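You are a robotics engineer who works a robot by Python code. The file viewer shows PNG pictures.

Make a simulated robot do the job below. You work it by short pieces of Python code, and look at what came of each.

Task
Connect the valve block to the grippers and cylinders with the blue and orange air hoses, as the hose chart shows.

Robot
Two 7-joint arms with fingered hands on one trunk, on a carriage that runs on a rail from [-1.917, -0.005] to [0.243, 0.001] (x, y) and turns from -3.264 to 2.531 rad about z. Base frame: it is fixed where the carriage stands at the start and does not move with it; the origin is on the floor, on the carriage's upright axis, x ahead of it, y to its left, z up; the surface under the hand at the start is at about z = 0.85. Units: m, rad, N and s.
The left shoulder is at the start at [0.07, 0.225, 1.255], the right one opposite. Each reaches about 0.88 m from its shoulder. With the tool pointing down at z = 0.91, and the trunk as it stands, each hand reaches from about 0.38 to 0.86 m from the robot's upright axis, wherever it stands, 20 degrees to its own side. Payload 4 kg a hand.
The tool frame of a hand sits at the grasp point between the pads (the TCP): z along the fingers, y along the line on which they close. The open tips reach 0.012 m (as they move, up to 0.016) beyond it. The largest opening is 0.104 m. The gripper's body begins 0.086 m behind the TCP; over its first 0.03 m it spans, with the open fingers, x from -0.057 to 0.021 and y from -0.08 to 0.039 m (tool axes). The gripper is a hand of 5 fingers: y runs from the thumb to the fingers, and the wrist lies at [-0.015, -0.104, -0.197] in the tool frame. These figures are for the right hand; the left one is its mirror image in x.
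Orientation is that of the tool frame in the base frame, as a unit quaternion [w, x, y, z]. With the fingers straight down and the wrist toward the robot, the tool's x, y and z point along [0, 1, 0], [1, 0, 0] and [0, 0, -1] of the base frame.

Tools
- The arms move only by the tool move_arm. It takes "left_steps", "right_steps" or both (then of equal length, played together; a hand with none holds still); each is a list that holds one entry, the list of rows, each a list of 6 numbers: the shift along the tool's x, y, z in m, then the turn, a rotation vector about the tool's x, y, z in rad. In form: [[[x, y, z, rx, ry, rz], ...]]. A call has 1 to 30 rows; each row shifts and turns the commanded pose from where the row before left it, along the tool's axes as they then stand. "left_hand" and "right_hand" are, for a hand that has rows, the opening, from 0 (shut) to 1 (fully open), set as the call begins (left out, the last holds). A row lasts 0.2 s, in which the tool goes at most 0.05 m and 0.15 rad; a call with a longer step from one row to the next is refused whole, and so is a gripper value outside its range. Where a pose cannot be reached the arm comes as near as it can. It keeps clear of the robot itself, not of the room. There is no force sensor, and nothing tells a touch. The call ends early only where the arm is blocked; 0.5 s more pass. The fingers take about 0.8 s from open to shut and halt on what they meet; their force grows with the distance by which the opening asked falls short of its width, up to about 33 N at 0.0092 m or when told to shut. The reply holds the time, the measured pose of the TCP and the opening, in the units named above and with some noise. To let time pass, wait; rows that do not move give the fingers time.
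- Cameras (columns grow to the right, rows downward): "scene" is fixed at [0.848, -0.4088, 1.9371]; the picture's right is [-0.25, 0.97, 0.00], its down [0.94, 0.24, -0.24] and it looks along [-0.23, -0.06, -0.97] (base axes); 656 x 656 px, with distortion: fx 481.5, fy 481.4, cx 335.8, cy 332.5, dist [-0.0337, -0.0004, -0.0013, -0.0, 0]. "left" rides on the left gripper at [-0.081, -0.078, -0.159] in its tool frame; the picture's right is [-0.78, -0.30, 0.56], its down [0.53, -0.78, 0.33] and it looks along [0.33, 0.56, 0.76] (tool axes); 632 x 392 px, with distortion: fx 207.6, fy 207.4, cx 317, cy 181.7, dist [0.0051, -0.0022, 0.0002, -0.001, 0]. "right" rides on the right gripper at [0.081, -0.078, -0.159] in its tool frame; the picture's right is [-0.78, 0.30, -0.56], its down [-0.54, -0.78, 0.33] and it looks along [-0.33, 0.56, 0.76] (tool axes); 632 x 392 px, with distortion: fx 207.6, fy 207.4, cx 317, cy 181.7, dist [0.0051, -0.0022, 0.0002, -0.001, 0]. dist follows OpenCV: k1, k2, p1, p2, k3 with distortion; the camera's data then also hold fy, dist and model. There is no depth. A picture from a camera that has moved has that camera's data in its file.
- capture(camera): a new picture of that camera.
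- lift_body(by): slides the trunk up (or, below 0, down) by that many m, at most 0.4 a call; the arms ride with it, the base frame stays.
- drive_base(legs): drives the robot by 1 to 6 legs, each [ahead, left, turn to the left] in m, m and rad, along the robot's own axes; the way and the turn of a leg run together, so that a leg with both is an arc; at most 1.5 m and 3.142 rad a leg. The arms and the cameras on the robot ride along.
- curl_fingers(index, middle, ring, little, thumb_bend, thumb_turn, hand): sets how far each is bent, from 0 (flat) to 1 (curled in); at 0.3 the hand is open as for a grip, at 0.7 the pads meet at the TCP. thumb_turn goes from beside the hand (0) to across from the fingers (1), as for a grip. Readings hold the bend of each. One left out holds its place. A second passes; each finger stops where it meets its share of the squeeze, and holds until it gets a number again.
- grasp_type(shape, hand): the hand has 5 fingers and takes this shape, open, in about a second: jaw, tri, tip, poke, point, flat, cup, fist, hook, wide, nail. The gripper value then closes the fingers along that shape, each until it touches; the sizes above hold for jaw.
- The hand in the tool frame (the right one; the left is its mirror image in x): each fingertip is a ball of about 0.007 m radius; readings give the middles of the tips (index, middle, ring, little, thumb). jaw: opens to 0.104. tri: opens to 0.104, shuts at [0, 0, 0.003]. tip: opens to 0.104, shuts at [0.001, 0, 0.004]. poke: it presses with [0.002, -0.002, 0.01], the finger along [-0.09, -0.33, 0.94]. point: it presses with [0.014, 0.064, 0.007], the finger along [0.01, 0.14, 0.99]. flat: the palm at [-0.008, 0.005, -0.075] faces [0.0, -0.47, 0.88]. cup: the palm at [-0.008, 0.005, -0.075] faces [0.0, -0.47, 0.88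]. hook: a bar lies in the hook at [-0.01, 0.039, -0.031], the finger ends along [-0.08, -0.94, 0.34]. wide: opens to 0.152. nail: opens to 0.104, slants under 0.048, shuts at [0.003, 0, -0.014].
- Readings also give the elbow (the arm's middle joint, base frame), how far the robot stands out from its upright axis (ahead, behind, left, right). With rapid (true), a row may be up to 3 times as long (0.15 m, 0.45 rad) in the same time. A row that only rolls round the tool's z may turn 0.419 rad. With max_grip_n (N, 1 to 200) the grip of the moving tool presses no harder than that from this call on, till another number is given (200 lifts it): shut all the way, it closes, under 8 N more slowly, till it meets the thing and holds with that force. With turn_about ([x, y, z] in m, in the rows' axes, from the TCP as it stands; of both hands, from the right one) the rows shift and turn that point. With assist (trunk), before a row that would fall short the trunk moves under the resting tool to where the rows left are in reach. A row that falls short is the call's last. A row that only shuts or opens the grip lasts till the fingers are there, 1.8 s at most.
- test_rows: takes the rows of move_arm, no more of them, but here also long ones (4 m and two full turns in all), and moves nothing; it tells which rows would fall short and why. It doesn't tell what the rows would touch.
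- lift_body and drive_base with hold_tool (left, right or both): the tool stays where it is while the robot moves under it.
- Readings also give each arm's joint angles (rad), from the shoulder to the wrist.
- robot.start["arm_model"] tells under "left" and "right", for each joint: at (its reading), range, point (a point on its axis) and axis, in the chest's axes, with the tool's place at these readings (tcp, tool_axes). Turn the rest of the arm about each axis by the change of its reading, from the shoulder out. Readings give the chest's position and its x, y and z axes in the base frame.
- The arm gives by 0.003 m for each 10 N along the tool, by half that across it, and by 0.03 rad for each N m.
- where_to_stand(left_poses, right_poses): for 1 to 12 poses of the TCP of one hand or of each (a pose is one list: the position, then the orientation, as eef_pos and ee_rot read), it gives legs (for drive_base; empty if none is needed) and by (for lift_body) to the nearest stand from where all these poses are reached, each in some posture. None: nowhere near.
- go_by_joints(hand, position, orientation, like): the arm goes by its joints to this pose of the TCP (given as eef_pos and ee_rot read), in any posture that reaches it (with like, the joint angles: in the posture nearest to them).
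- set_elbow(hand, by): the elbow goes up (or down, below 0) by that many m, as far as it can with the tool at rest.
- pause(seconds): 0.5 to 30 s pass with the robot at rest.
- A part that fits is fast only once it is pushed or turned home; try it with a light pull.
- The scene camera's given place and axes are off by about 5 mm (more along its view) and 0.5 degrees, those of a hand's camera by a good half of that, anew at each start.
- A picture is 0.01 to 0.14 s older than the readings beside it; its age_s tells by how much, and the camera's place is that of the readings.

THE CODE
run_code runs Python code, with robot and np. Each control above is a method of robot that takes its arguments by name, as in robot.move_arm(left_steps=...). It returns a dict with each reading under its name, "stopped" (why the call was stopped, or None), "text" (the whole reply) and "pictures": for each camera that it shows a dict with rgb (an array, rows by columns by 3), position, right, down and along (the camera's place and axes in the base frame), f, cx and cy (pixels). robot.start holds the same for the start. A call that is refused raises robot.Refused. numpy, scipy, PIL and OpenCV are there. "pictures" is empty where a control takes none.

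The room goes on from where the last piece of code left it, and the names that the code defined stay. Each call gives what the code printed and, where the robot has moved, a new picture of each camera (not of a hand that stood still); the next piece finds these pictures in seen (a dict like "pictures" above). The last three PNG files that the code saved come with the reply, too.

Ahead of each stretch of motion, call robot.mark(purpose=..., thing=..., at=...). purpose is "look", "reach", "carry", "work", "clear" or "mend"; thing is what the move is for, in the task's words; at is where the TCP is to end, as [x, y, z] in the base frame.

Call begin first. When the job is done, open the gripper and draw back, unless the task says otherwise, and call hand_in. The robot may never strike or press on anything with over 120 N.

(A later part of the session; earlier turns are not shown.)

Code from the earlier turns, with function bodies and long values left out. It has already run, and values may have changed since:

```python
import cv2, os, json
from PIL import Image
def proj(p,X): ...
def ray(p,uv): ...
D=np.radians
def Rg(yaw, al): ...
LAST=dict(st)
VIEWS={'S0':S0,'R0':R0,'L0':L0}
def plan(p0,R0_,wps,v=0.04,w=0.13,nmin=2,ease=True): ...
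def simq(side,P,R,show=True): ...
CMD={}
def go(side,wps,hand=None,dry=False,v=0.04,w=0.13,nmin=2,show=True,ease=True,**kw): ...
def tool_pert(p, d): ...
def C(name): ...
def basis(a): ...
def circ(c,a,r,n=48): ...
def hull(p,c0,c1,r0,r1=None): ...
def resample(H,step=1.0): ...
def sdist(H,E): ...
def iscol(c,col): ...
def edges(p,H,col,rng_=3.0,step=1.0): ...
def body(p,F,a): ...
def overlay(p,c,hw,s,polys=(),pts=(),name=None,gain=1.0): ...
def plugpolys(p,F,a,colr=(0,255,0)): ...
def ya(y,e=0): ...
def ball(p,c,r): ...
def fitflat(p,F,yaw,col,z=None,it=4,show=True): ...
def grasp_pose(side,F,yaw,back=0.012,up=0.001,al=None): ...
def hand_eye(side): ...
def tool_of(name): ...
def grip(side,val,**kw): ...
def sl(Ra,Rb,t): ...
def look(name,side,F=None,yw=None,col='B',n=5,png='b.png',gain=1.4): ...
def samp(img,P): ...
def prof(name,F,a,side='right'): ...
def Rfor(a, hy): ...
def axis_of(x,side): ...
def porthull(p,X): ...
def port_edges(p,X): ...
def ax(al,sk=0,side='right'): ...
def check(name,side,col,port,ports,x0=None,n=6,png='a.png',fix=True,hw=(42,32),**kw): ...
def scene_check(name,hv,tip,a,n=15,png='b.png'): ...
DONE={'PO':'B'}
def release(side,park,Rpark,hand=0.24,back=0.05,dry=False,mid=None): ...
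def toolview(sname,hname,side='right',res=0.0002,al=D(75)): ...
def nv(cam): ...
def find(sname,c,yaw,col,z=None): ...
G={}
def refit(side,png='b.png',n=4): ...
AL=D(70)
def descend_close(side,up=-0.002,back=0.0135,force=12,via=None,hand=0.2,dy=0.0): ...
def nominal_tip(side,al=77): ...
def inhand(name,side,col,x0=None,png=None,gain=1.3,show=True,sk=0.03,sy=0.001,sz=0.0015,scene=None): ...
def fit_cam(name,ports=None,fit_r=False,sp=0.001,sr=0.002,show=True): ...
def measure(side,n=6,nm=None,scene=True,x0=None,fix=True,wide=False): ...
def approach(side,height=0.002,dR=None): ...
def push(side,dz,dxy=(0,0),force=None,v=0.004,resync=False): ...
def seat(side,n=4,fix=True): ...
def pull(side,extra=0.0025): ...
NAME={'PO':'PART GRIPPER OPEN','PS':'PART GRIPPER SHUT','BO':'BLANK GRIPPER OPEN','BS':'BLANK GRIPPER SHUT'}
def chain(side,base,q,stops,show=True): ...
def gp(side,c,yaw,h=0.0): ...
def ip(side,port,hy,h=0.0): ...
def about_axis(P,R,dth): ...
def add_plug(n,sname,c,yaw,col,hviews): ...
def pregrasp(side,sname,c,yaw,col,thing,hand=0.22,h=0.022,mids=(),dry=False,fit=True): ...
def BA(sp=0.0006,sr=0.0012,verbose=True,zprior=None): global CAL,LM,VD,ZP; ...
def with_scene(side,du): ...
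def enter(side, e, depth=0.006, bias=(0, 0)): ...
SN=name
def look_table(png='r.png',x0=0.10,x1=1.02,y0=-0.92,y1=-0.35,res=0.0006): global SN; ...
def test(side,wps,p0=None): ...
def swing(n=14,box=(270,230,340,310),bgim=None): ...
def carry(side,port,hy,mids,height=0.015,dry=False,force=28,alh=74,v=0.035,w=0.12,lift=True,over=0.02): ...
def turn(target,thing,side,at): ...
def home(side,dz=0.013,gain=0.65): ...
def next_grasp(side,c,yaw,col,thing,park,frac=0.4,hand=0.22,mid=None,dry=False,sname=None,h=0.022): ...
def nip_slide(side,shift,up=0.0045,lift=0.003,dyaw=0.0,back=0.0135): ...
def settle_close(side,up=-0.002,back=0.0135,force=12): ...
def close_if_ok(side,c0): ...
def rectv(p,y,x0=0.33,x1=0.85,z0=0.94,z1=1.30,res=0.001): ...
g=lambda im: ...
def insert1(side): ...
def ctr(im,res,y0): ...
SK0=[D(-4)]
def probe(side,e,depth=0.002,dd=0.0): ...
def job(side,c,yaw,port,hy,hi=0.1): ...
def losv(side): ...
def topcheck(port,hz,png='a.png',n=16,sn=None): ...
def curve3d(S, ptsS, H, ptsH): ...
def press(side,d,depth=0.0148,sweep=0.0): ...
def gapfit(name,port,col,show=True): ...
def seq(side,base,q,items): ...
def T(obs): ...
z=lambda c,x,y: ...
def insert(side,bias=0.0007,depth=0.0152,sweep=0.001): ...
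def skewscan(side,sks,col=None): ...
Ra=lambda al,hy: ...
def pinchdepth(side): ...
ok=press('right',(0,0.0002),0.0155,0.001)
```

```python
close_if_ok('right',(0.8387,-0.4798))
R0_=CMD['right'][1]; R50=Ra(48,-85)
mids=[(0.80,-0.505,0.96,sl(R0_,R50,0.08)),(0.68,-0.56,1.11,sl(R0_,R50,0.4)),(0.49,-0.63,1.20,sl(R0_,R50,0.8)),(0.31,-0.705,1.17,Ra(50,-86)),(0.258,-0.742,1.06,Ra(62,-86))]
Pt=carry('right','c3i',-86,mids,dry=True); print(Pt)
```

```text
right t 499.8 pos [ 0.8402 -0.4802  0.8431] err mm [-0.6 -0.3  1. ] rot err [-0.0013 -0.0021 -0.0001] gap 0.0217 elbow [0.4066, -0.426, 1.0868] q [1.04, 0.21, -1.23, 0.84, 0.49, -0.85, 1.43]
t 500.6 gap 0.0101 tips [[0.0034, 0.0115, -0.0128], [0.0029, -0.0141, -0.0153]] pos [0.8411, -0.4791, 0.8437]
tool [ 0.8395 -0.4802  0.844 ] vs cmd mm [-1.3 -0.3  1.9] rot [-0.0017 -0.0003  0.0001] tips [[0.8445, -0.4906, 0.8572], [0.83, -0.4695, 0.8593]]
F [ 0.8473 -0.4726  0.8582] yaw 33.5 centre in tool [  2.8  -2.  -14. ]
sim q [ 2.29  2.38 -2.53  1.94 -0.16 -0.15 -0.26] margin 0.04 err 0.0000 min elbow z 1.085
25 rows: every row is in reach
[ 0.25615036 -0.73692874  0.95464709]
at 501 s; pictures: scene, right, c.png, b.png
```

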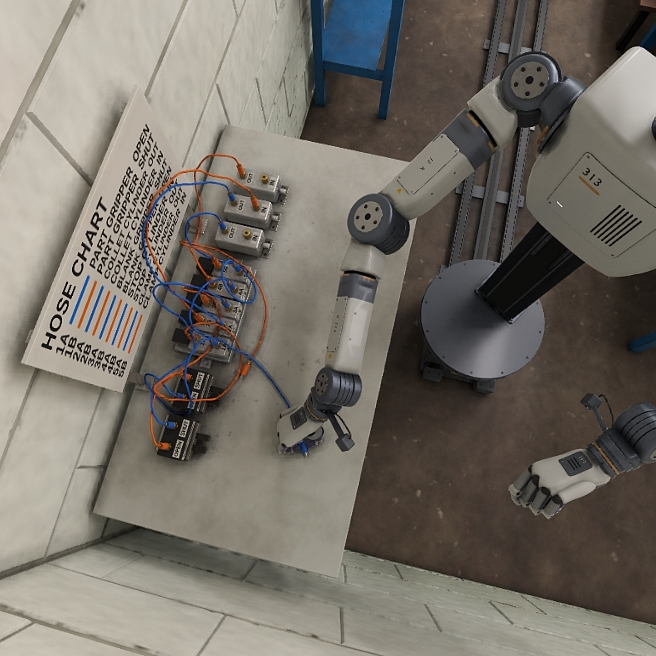

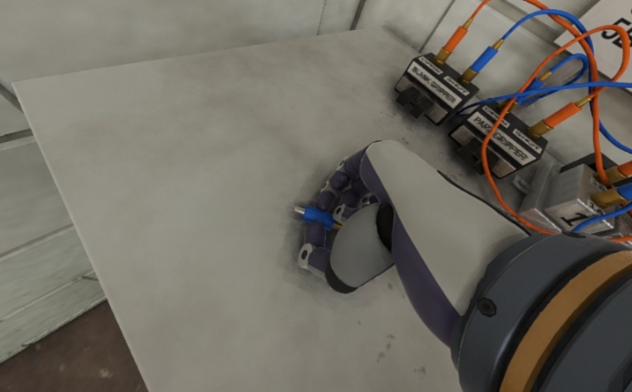

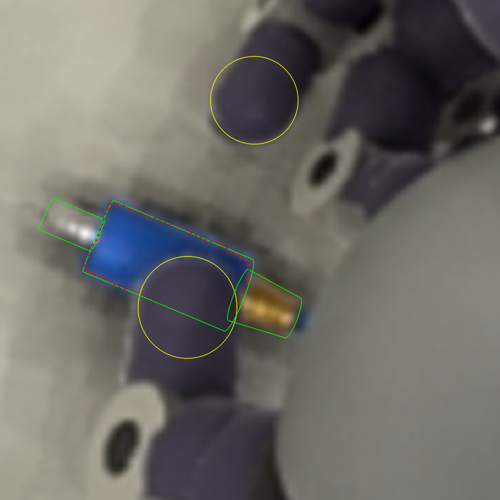

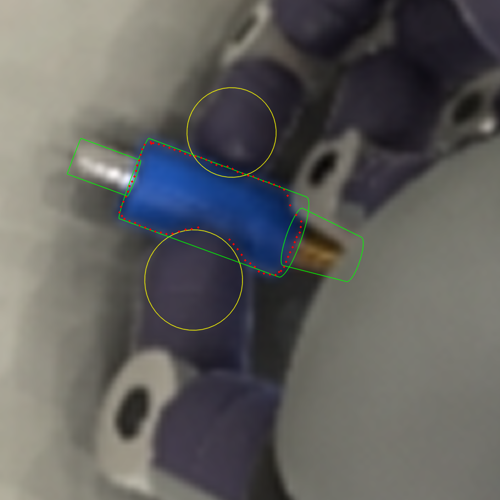

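```python
for hy in (-93,-97,-101):
    R50=Ra(48,-92)
    mids=[(0.80,-0.505,0.96,sl(R0_,R50,0.08)),(0.68,-0.56,1.11,sl(R0_,R50,0.4)),(0.49,-0.635,1.19,sl(R0_,R50,0.8)),(0.31,-0.715,1.16,Ra(50,hy)),(0.255,-0.745,1.05,Ra(62,hy))]
    Pt=carry('right','c3i',hy,mids,dry=True); print(hy,Pt)
```

```text
sim q [ 2.11  2.15 -2.56  1.99 -0.74 -0.49  0.54] margin 0.01 err 0.0259 min elbow z 1.096
25 rows: every row is in reach
-93 [ 0.25448935 -0.73710197  0.95464709]
sim q [ 1.56  1.82 -2.37  2.01 -0.78 -0.87  0.93] margin 0.14 err 0.0000 min elbow z 1.096
25 rows: every row is in reach
-97 [ 0.25353468 -0.73710953  0.95464709]
sim q [ 1.26  1.73 -2.12  2.02 -0.68 -1.01  0.96] margin 0.31 err 0.0000 min elbow z 1.096
25 rows: every row is in reach
-101 [ 0.2525818  -0.73705048  0.95464709]
at 501 s; pictures: scene
```

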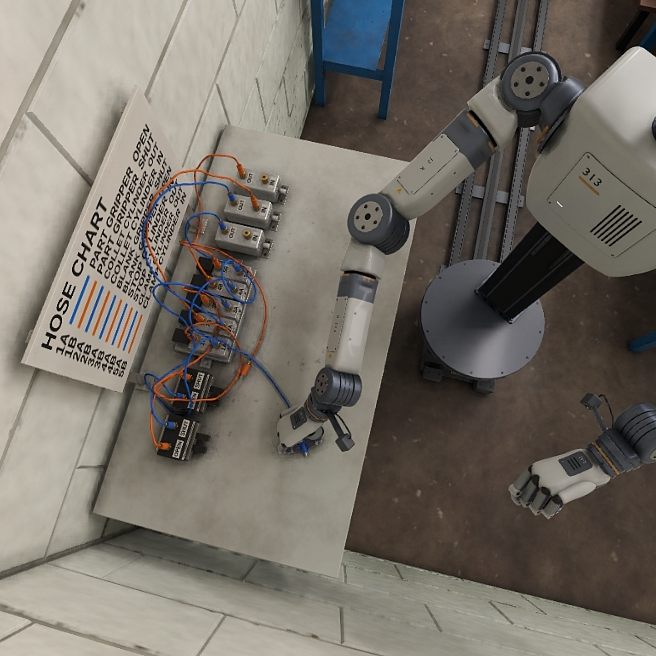

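```python
robot.mark(purpose='carry',thing='free blue plug of the 4A hose to STOP CYLINDER IN',at=Pt.round(3).tolist())
carry('right','c3i',-101,mids)
SK0[0]=0; e=measure('right',wide=True); pinchdepth('right')
look_table(y0=-1.0)
```

```text
right t 506.9 pos [ 0.2503 -0.7352  0.9536] err mm [-2.3  1.9 -1. ] rot err [ 0.0071  0.0003 -0.0021] gap 0.006 elbow [-0.0465, -0.4801, 1.2394] q [1.6, 1.8, -2.41, 2.03, -0.69, -0.95, 0.88]
R156 cam fix [ 0.1  1.5  2.3 -1.1  1.2 -0. ] bias -0.07 {'c3i': (26, 0.31), 'c2o': (14, 0.23), 'c2i': (20, 0.09), 'c1o': (13, 0.11), 'c1i': (31, 0.31), '5B': (11, 0.3)}
R156 centre [  3.5  -1.8 -12. ] alpha 69.3 skew 1.8 bias -0.43 tip [24.3 -1.1 -4.2] tips [[11.2, 8.1, -14.2], [3.5, -13.2, -15.1]] axis [ 0.016 -0.088 -0.996] cost 21
tool vs cmd [-3.2  2.3 -1.6] | tip - port [-3.6 -0.6 13.1] lateral -3.7 depth -0.3 gap 0.006
pinch depth -5.8 lat -2.6, centre depth -2.3
at 507 s; pictures: scene, right, a.png, r.png
```

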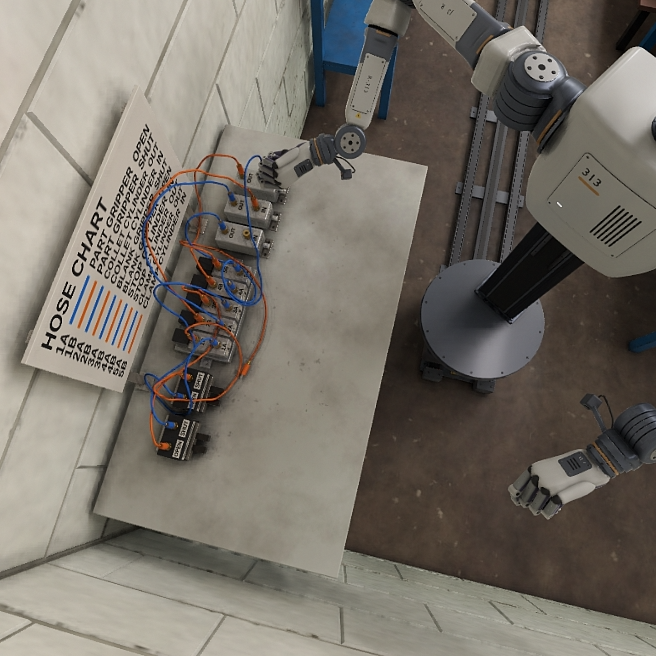

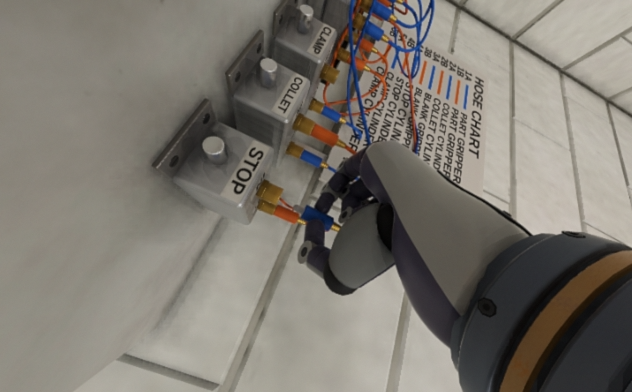

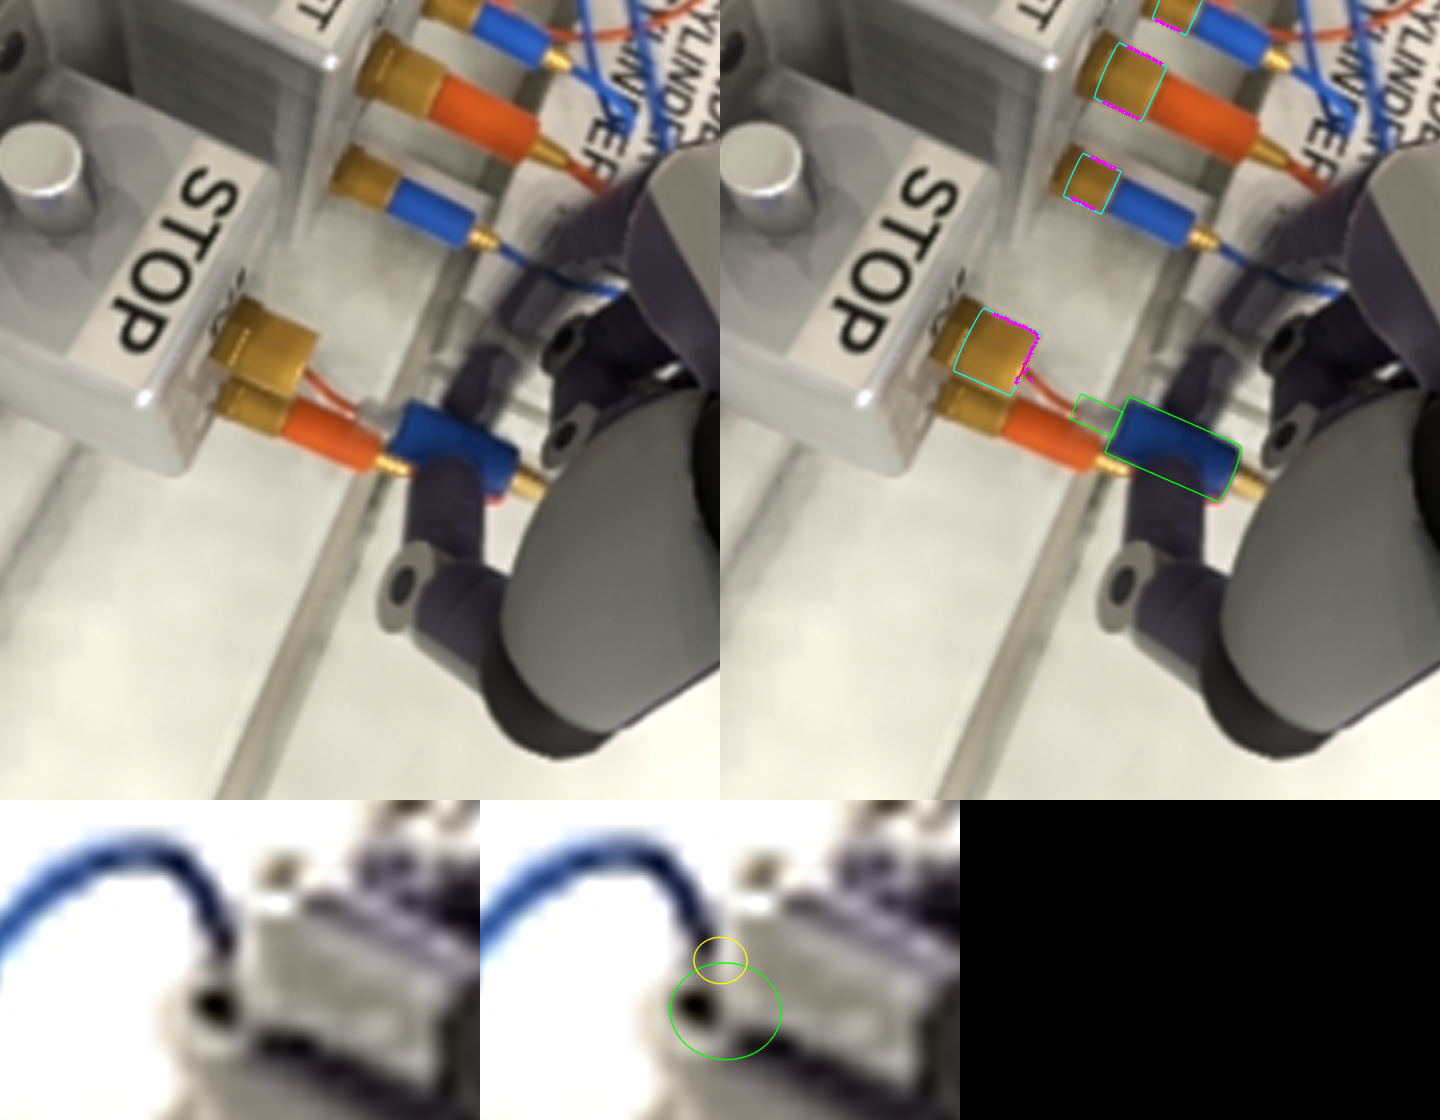

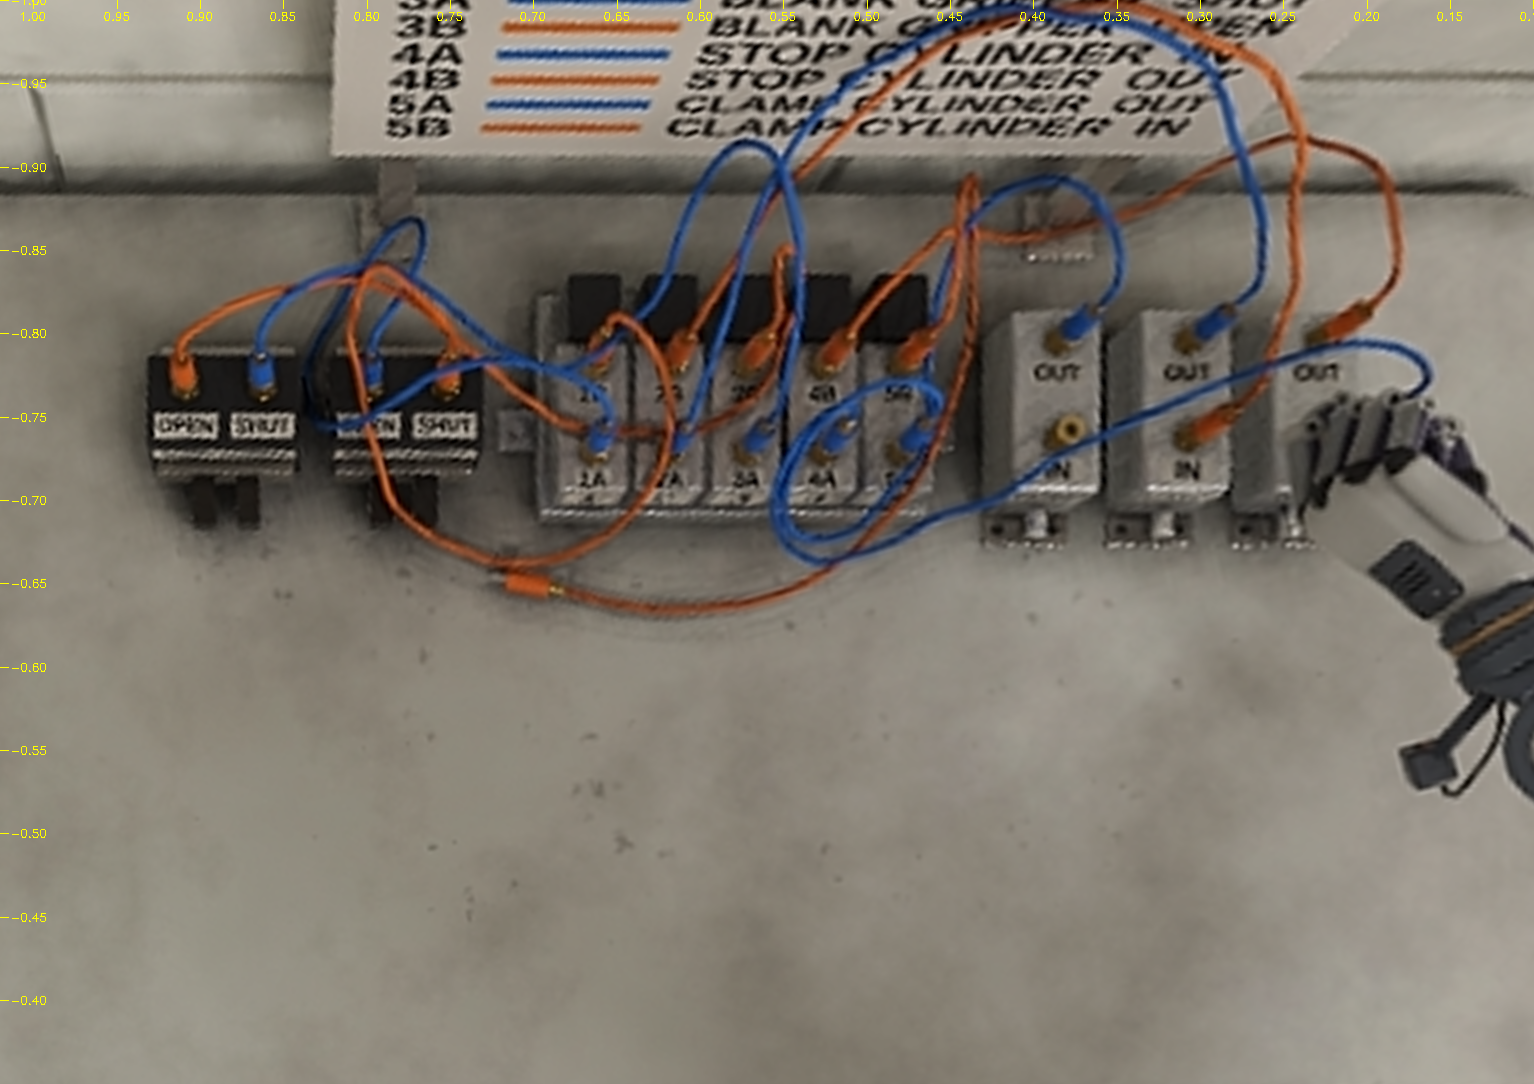

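```python
ims=[]
for i in range(4):
    r=robot.capture(camera='right'); p=r['pictures']['right']; ims.append(cv2.resize(p['rgb'][150:270,280:380],None,fx=4,fy=4,interpolation=cv2.INTER_CUBIC))
    print(r.get('t'),r.get('right_fingertips'),r.get('right_finger_gap'),r.get('right_eef_pos'))
Image.fromarray(np.hstack(ims)).save('a.png')
```

```text
None None None None
None None None None
None None None None
None None None None
at 507 s; pictures: a.png
```

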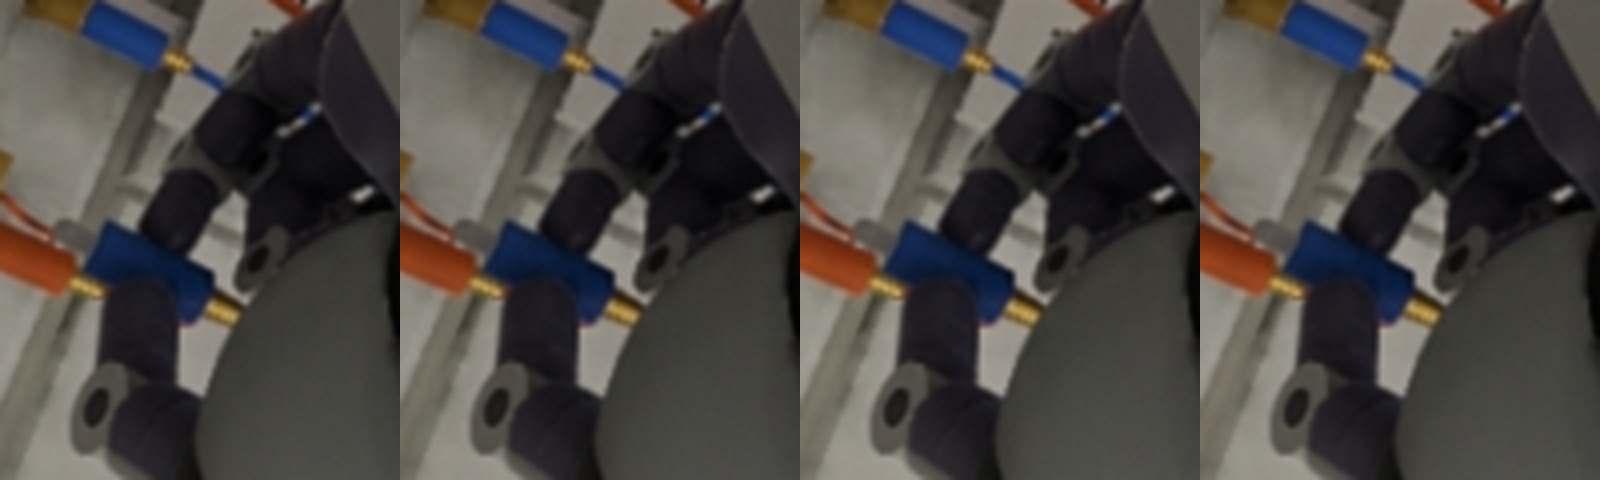

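```python
ft=np.array(LAST['right_fingertips']); ft[0]=[0.0035,0.009,-0.014]; LAST['right_fingertips']=ft.tolist()
print(robot.test_rows(right_steps=[[[0,0,0,0,0,0]]])['text'])
e=measure('right',scene=False); pinchdepth('right')
```

```text
every row is in reach
right fingertips at the last pose, as now bent (base frame): [[0.264, -0.722, 0.953], [0.261, -0.681, 0.977], [0.259, -0.679, 0.995], [0.259, -0.677, 1.008], [0.243, -0.717, 0.953]]
R157 cam fix [-0.9 -4.7  1.7 -1.3  1.2  0.1] bias -0.12 {'c3i': (27, 0.32), 'c2o': (14, 0.19), 'c2i': (20, 0.1), 'c1o': (14, 0.26), 'c1i': (31, 0.74), '5B': (13, 0.37), '2B': (14, 0.79)}
R157 centre [  2.6  -1.4 -11.1] alpha 77.5 skew 0.5 bias -0.46 tip [24.4 -1.2 -6.3] tips [[3.5, 9.0, -14.0], [3.5, -13.2, -15.1]] axis [ 0.027  0.057 -0.998] cost 7
tool vs cmd [-3.5  2.4 -1.4] | tip - port [-3.4  1.5 13.8] lateral -2.9 depth -2.3 gap 0.006
pinch depth -4.7 lat -2.9, centre depth -1.2
at 507 s; pictures: scene, a.png
```

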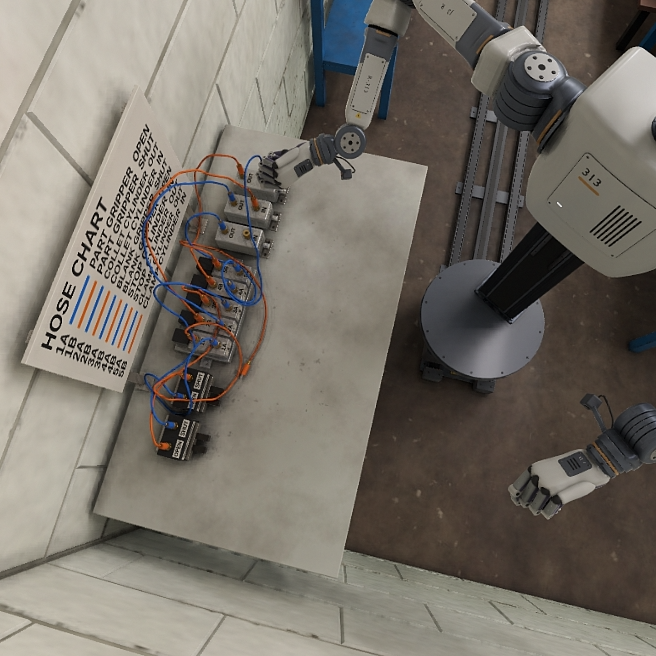

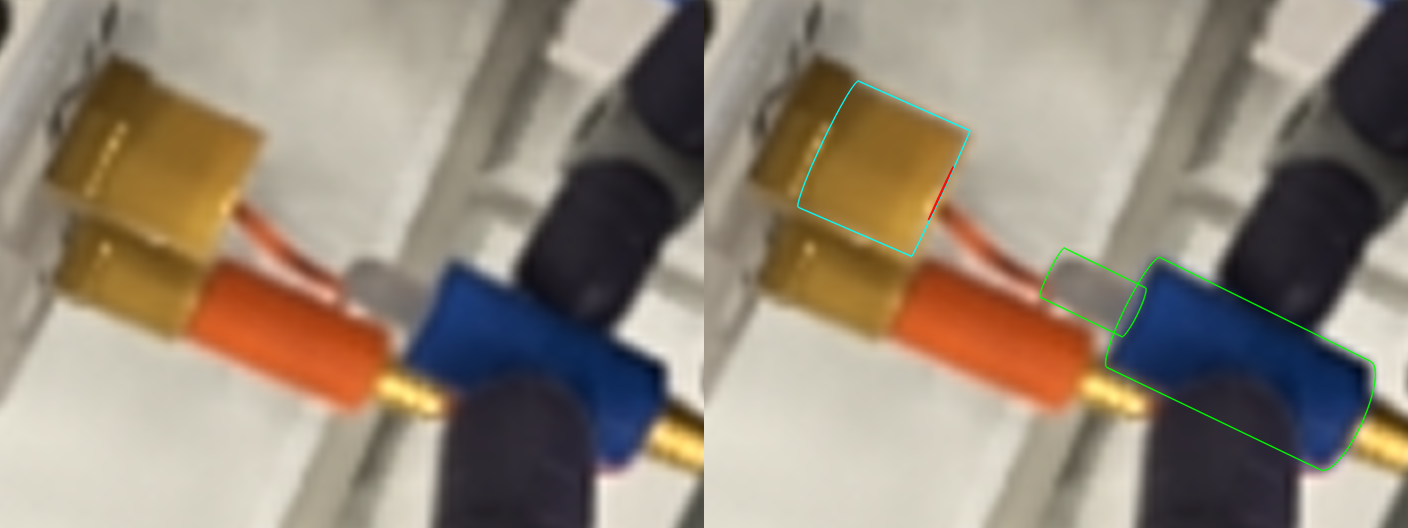

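```python
def depth3(side,e):
    los,lat=losv(side); pd,cd=pinchdepth(side); return (e@los+0.0005+cd-0.0001+pd+0.0025)/3
def insert2(side,e,depth=0.0152,sweep=0.001):
    port=G['port']
    robot.mark(purpose='work',thing='push the %s plug into %s'%('blue' if G['col']=='B' else 'orange',NAME.get(port,port)),at=(CMD[side][0]-[0,0,0.026]).round(3).tolist())
    los,lat=losv(side); d0=depth3(side,e); t_,R_=tool_of(G['view']); CMD[side]=(t_,R_)
    Pt=t_-d0*los-(e@lat)*lat+[0,0,0.003-e[2]]
    go(side,[(Pt+[0,0,0.004],R_),(Pt,R_)],v=0.008,nmin=1)
    e=measure(side,x0=G['x'],scene=False); G['e']=e; los,lat=losv(side); t2,_=tool_of(G['view'])
    d1=depth3(side,e); dm=0.65*d1+0.35*(d0+(t2-t_)@los); print('depth now %.1f -> %.1f'%(d1*1e3,dm*1e3))
    if abs(dm)>0.0035 or abs(e@lat)>0.003 or not(0<e[2]<0.007): print('check'); return False
    e=probe(side,e,0.0042,dd=-dm); Image.open('a.png').save('b.png'); G['e']=e; pinchdepth(side)
    if e[2]>-0.0011: print('not entered'); return False
    t_,R_=tool_of(G['view']); ab=R_@G['a']
    return press(side,np.clip(0.022*ab[:2]*0.6,-0.001,0.001),depth,sweep)
ok=insert2('right',e); print(ok,len(DONE))
```

```text
pinch depth -4.7 lat -2.9, centre depth -1.2
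right t 508.3 pos [ 0.2536 -0.7359  0.942 ] err mm [ 1.3 -0.2 -0.4] rot err [-0.0007  0.0078 -0.0015] gap 0.006 elbow [-0.029, -0.4942, 1.2424] q [1.54, 1.73, -2.42, 2.0, -0.71, -1.01, 0.96]
R158 cam fix [-0.1  0.6  1.7 -1.   1.5 -0.8] bias -0.15 {'c3o': (9, 0.15), 'c3i': (30, 0.37), 'c2o': (15, 0.39), 'c2i': (20, 0.28), 'c1o': (14, 0.29), 'c1i': (33, 0.18), '5B': (13, 0.28)}
R158 centre [  2.7  -1.4 -11.2] alpha 78.8 skew 0.4 bias -0.51 tip [24.5 -1.3 -6.9] tips [[3.5, 9.2, -14.4], [3.7, -13.3, -15.7]] axis [ 0.022  0.081 -0.996] cost 8
tool vs cmd [ 0.3  0.4 -1.3] | tip - port [0.  1.5 1.8] lateral 0.4 depth -1.4 gap 0.006
pinch depth -3.7 lat 0.6, centre depth 0.2
depth now -0.6 -> -0.5
R159 cam fix [-0.3 -0.7  2.5 -0.   1.7 -0.4] bias -0.13 {'c3o': (9, 0.15), 'c3i': (32, 0.51), 'c2o': (15, 0.32), 'c2i': (18, 0.25), 'c1o': (12, 0.23), 'c1i': (33, 0.17), '5B': (12, 0.16), '4B': (10, 0.42)}
R159 centre [  2.3  -1.6 -11.8] alpha 76.4 skew -0.9 bias -0.51 tip [23.9 -2.  -6.6] tips [[3.5, 9.2, -14.4], [4.3, -13.5, -15.9]] axis [-0.006  0.038 -0.999] cost 10
tool vs cmd [ 0.5 -0.1  1.9] | tip - port [-0.4  0.4 -1.9] lateral -0.3 depth -0.5 gap 0.006
pinch depth -3.2 lat 0.7, centre depth 0.4
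R160 gap at port mm 0.0, side 0.6, lean 4.3 deg tool vs cmd [ 2.2 -0.4  7.6] gap 0.0039
R161 gap at port mm 0.1, side 0.5, lean 0.3 deg tool vs cmd [ 0.5 -0.6 -1.3] gap 0.0039
holds
True 19
at 511 s; pictures: scene, right, b.png, a.png
```

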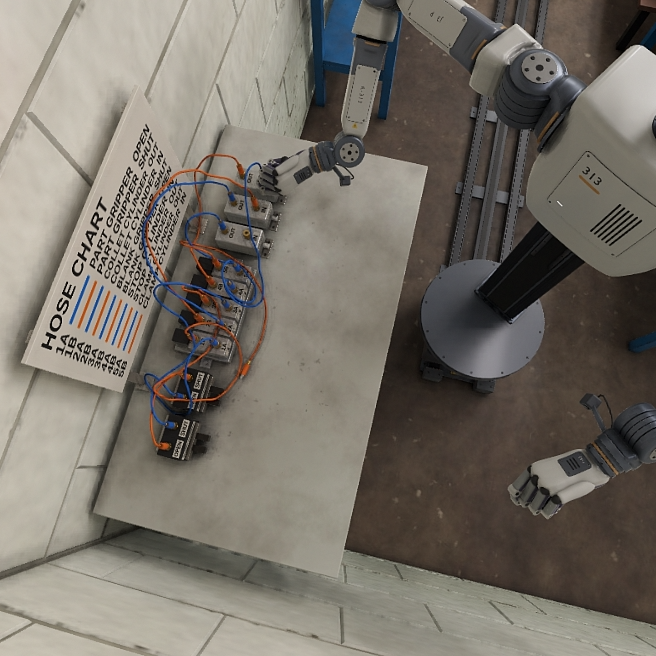

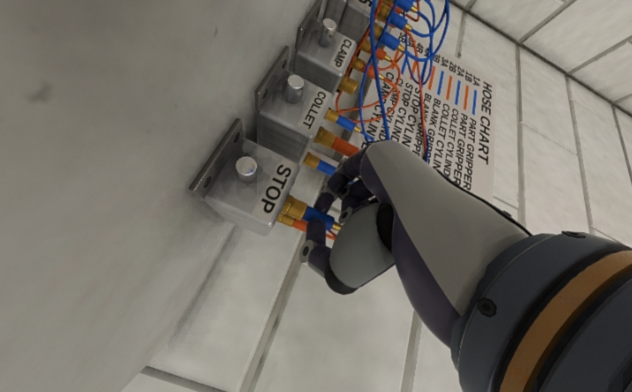

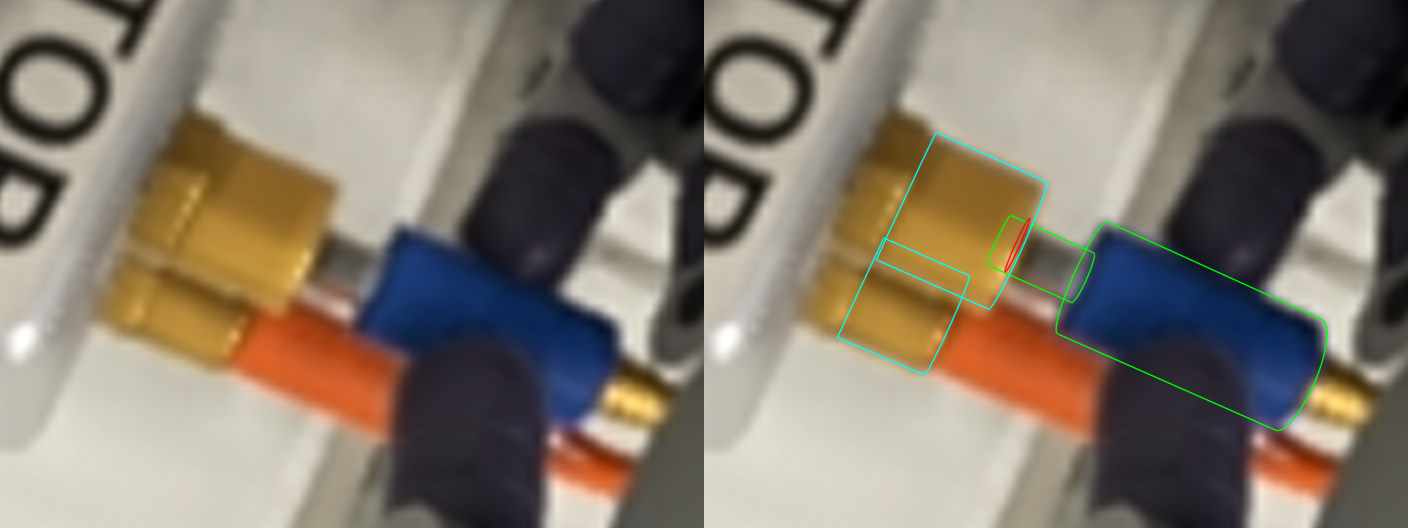

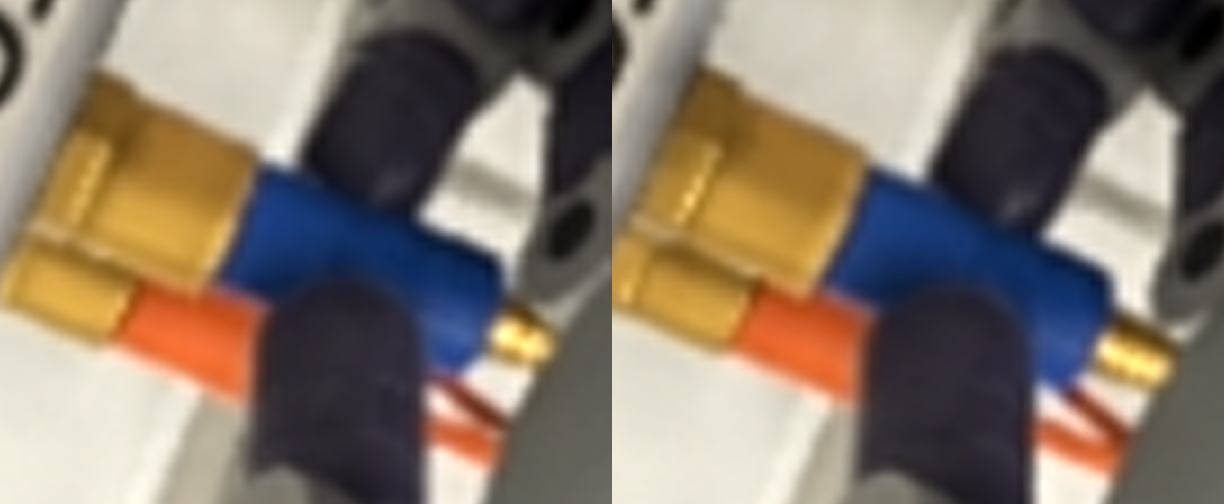

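```python
look_table(x0=0.15,x1=0.85,y0=-0.92,y1=-0.58,res=0.00045)
H=C('R161'); im=H['rgb'][0:170,300:480]; im=cv2.resize(np.clip(im*1.3,0,255).astype(np.uint8),None,fx=6,fy=6,interpolation=cv2.INTER_CUBIC)
for gx in range(300,480,20): cv2.putText(im,str(gx),((gx-300)*6,14),0,0.5,(255,255,0),1); cv2.line(im,((gx-300)*6,0),((gx-300)*6,8),(255,255,0),1)
for gy in range(0,170,20): cv2.putText(im,str(gy),(8,gy*6+4),0,0.5,(255,255,0),1); cv2.line(im,(0,gy*6),(8,gy*6),(255,255,0),1)
Image.fromarray(im).save('a.png')
```

```text
at 511 s; pictures: r.png, a.png
```

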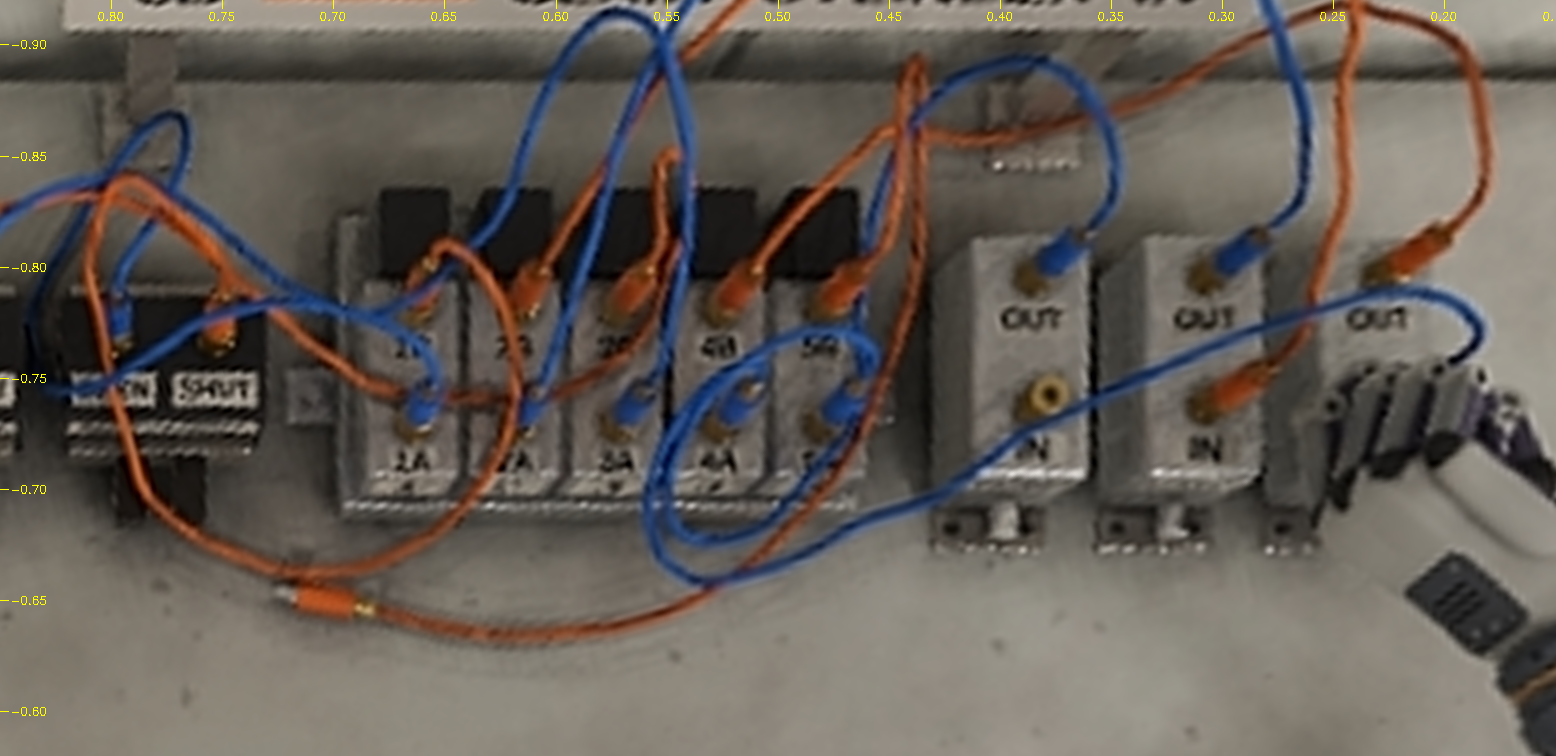

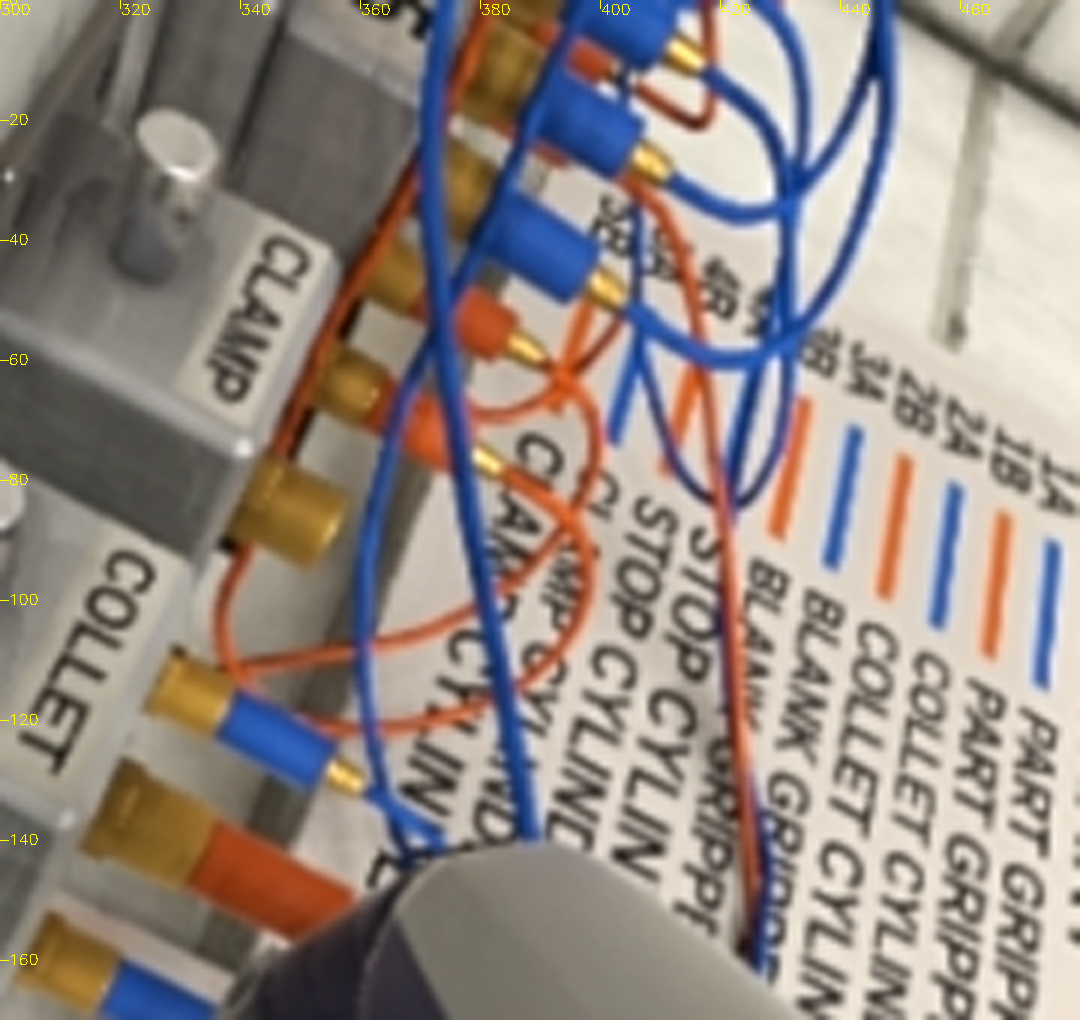

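```python
S=C(SN)
px=lambda pts:[(300+x/6,y/6) for x,y in pts]
print('b4'); curve3d(S,[(0.30,-0.771),(0.33,-0.757),(0.36,-0.741),(0.385,-0.728),(0.41,-0.707),(0.44,-0.692),(0.47,-0.679),(0.50,-0.666)],H,px([(527,835),(505,700),(480,560),(455,420),(440,310),(430,200),(433,80),(440,0)]))
print('b5'); curve3d(S,[(0.44,-0.865),(0.45,-0.84),(0.458,-0.81),(0.463,-0.78),(0.47,-0.72),(0.49,-0.695)],H,px([(405,850),(378,760),(363,640),(372,500),(400,390),(450,290),(500,200),(545,90),(580,0)]))
print('o1'); curve3d(S,[(0.436,-0.83),(0.442,-0.785),(0.455,-0.74),(0.47,-0.712),(0.49,-0.685)],H,px([(250,690),(225,640),(225,595),(280,450),(330,320),(400,200),(450,90),(480,0)]))
```

```text
b4
(0.3, -0.771) []
(0.33, -0.757) [[0.38, -0.722, 0.962]]
(0.36, -0.741) [[0.4, -0.713, 0.945]]
(0.385, -0.728) [[0.417, -0.705, 0.931]]
(0.41, -0.707) [[0.433, -0.691, 0.914]]
(0.44, -0.692) [[0.456, -0.68, 0.901]]
(0.47, -0.679) []
(0.5, -0.666) []
b5
(0.44, -0.865) [[0.476, -0.823, 0.954]]
(0.45, -0.84) [[0.481, -0.805, 0.943]]
(0.458, -0.81) [[0.485, -0.781, 0.932]]
(0.463, -0.78) [[0.487, -0.756, 0.925]]
(0.47, -0.72) [[0.492, -0.701, 0.922]]
(0.49, -0.695) []
o1
(0.436, -0.83) [[0.456, -0.808, 0.911]]
(0.442, -0.785) [[0.46, -0.768, 0.905]]
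(0.455, -0.74) [[0.472, -0.725, 0.903]]
(0.47, -0.712) [[0.487, -0.698, 0.905]]
(0.49, -0.685) []
at 511 s; pictures: none, as the robot has not moved
```

```python
def gridview(H,x0,x1,y0,y1,s,lines=(),gain=1.3):
    im=cv2.resize(np.clip(H['rgb'][y0:y1,x0:x1]*gain,0,255).astype(np.uint8),None,fx=s,fy=s,interpolation=cv2.INTER_CUBIC)
    for gx in range(x0-x0%20+20,x1,20): cv2.putText(im,str(gx),((gx-x0)*s,20),0,0.45,(255,255,0),1); cv2.line(im,((gx-x0)*s,0),((gx-x0)*s,8),(255,255,0),1)
    for gy in range(y0-y0%20+20,y1,20): cv2.putText(im,str(gy),(10,(gy-y0)*s+4),0,0.45,(255,255,0),1); cv2.line(im,(0,(gy-y0)*s),(8,(gy-y0)*s),(255,255,0),1)
    for L,c in lines:
        uv=(proj(H,np.array(L))+0.5-[x0,y0])*s; cv2.polylines(im,[uv.astype(np.int32)],False,c,1)
    return im
box=[([(0.60,-0.690,0.850),(0.698,-0.690,0.850),(0.698,-0.75,0.850)],(0,255,255)),([(0.60,-0.690,0.862),(0.698,-0.690,0.862),(0.698,-0.75,0.862)],(255,0,255))]
a=gridview(C('L157'),350,520,90,270,4,box); b_=gridview(C('L155'),180,350,60,240,4,box)
Image.fromarray(np.hstack([a,b_])).save('a.png')
H=C('R154'); Image.fromarray(gridview(H,285,405,125,245,8,gain=1.8)).save('b.png'); print(H['tips'][0])
```

```text
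[ 0.002   0.0181 -0.014 ]
at 511 s; pictures: a.png, b.png
```

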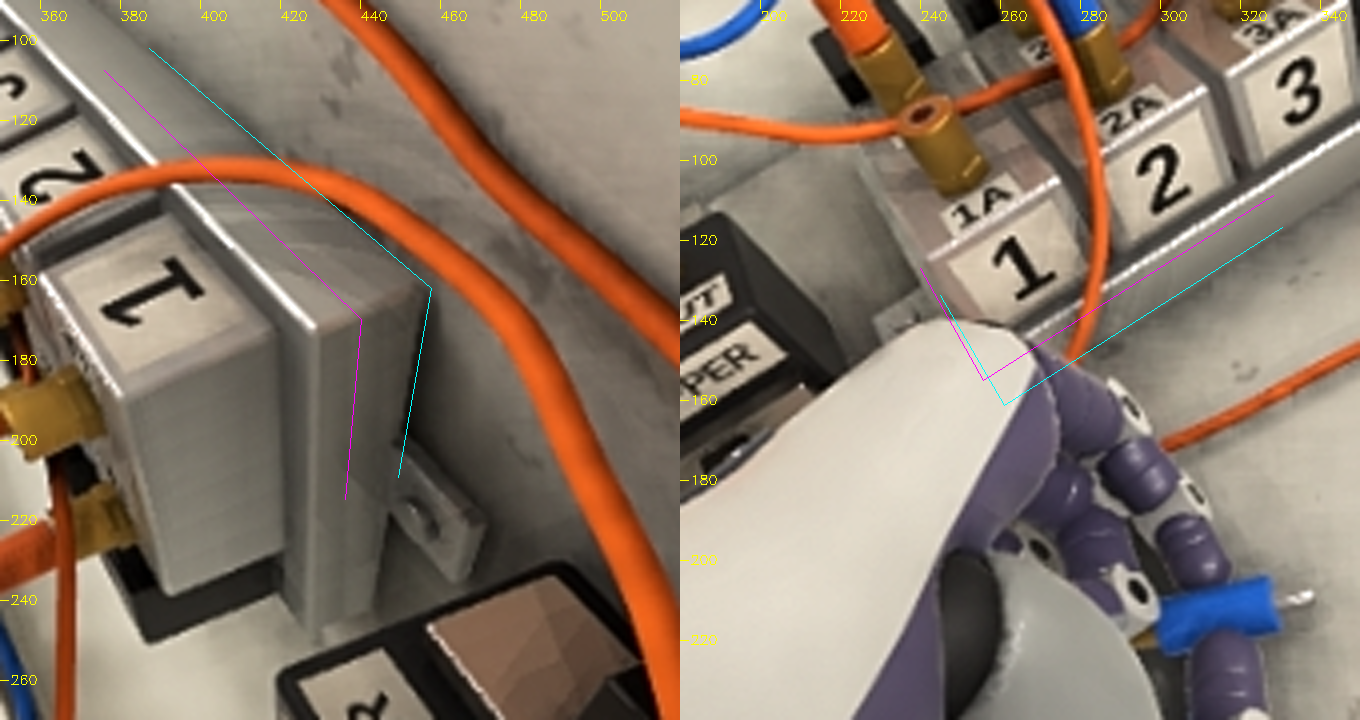

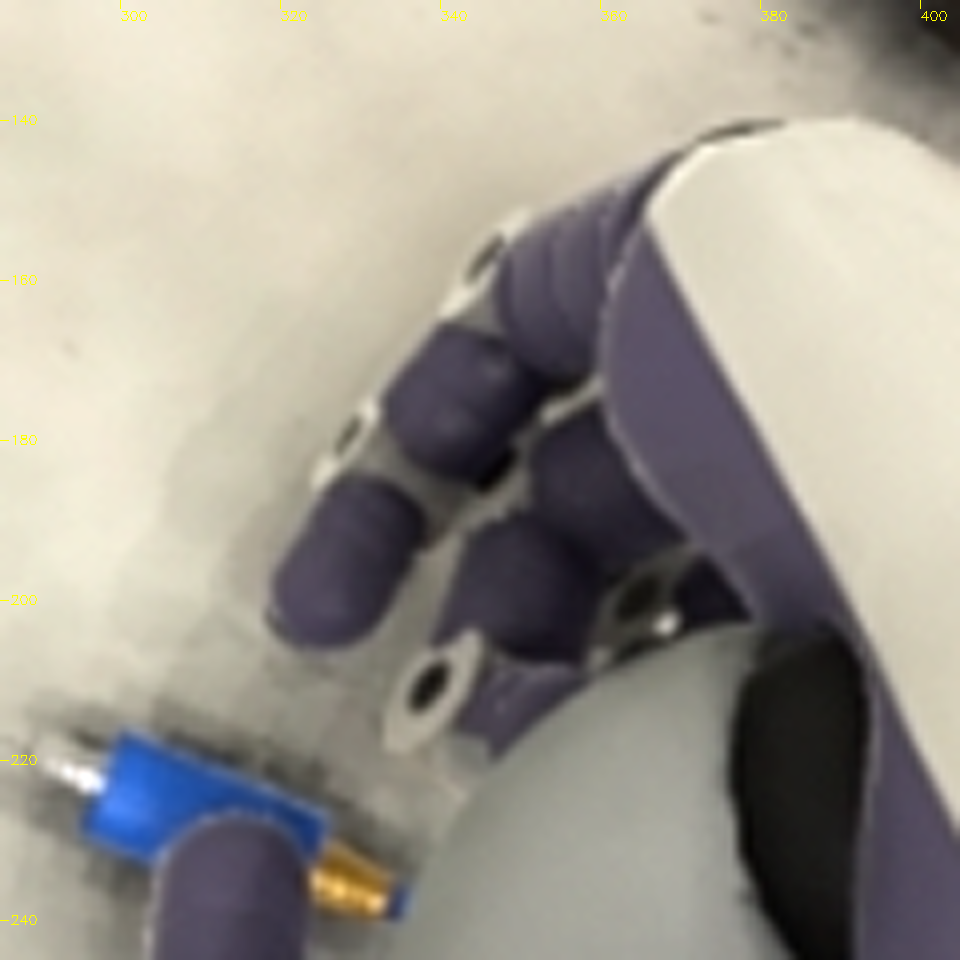

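```python
H=C('R154'); t_,R_=tool_of('R154'); o=R_.T@(H['position']-t_)
for nm_,uv,xt in [('tip',(325.5,198.5),0.002),('DIP pin',(328.7,179),0.0095),('PIP pin',(345.8,157.5),0.009),('DIP c',(335,182.5),0.002),('PIP c',(352,164),0.002),('mid DIP pin',(338.5,210),-0.002)]:
    d=R_.T@ray(H,uv); s=(xt-o[0])/d[0]; print(nm_,((o+s*d)*1e3).round(1))
S=C('S%d'%max(int(k[1:]) for k in VIEWS if k[0]=='S' and k[1:].isdigit()))
print(find(SN,(0.704,-0.6485),D(-14),'O'))
```

```text
tip [  2.   17.6 -13.9]
DIP pin [  9.5  31.1 -22.2]
PIP pin [  9.   48.2 -38.8]
DIP c [  2.   32.5 -21.5]
PIP c [  2.   45.1 -40.2]
mid DIP pin [ -2.    2.9 -32.9]
scene: centre [ 0.7038 -0.6502  0.8582] yaw -14.5 34
(array([ 0.71616331, -0.6533852 ,  0.85815453]), np.float64(-0.2522909379411754))
at 511 s; pictures: none, as the robot has not moved
```

```python
Rs=Rg(D(-6),AL); tipT=np.array([0.005,0.040,0.0])
P_,R_=CMD['right']; park=np.array([0.33,-0.59,1.01]); Rp=sl(R_,Rs,0.2)
H0=np.array([0.702,-0.612,0.905])-Rs@tipT
hh=R_[:,2].copy(); hh[2]=0; hh/=np.linalg.norm(hh)
mid2=[(np.array([0.55,-0.555,0.99]),sl(R_,Rs,0.7)),(H0+[-0.02,0,0.03],Rs),(H0,Rs)]
wp=[(P_-0.02*hh+[0,0,0.004],R_),(P_-0.05*hh+[0,0,0.03],R_),(park,Rp)]+mid2+[(np.array([0.699,-0.667,0.86])-Rs@tipT,Rs)]
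rows,P,R=plan(P_,R_,wp); simq('right',P,R); test('right',wp)
```

```text
sim q [ 0.99  0.54 -1.2   1.16  0.38 -1.25  1.98] margin 0.01 err 0.0000 min elbow z 1.097
20 rows: every row is in reach
at 511 s; pictures: scene
```

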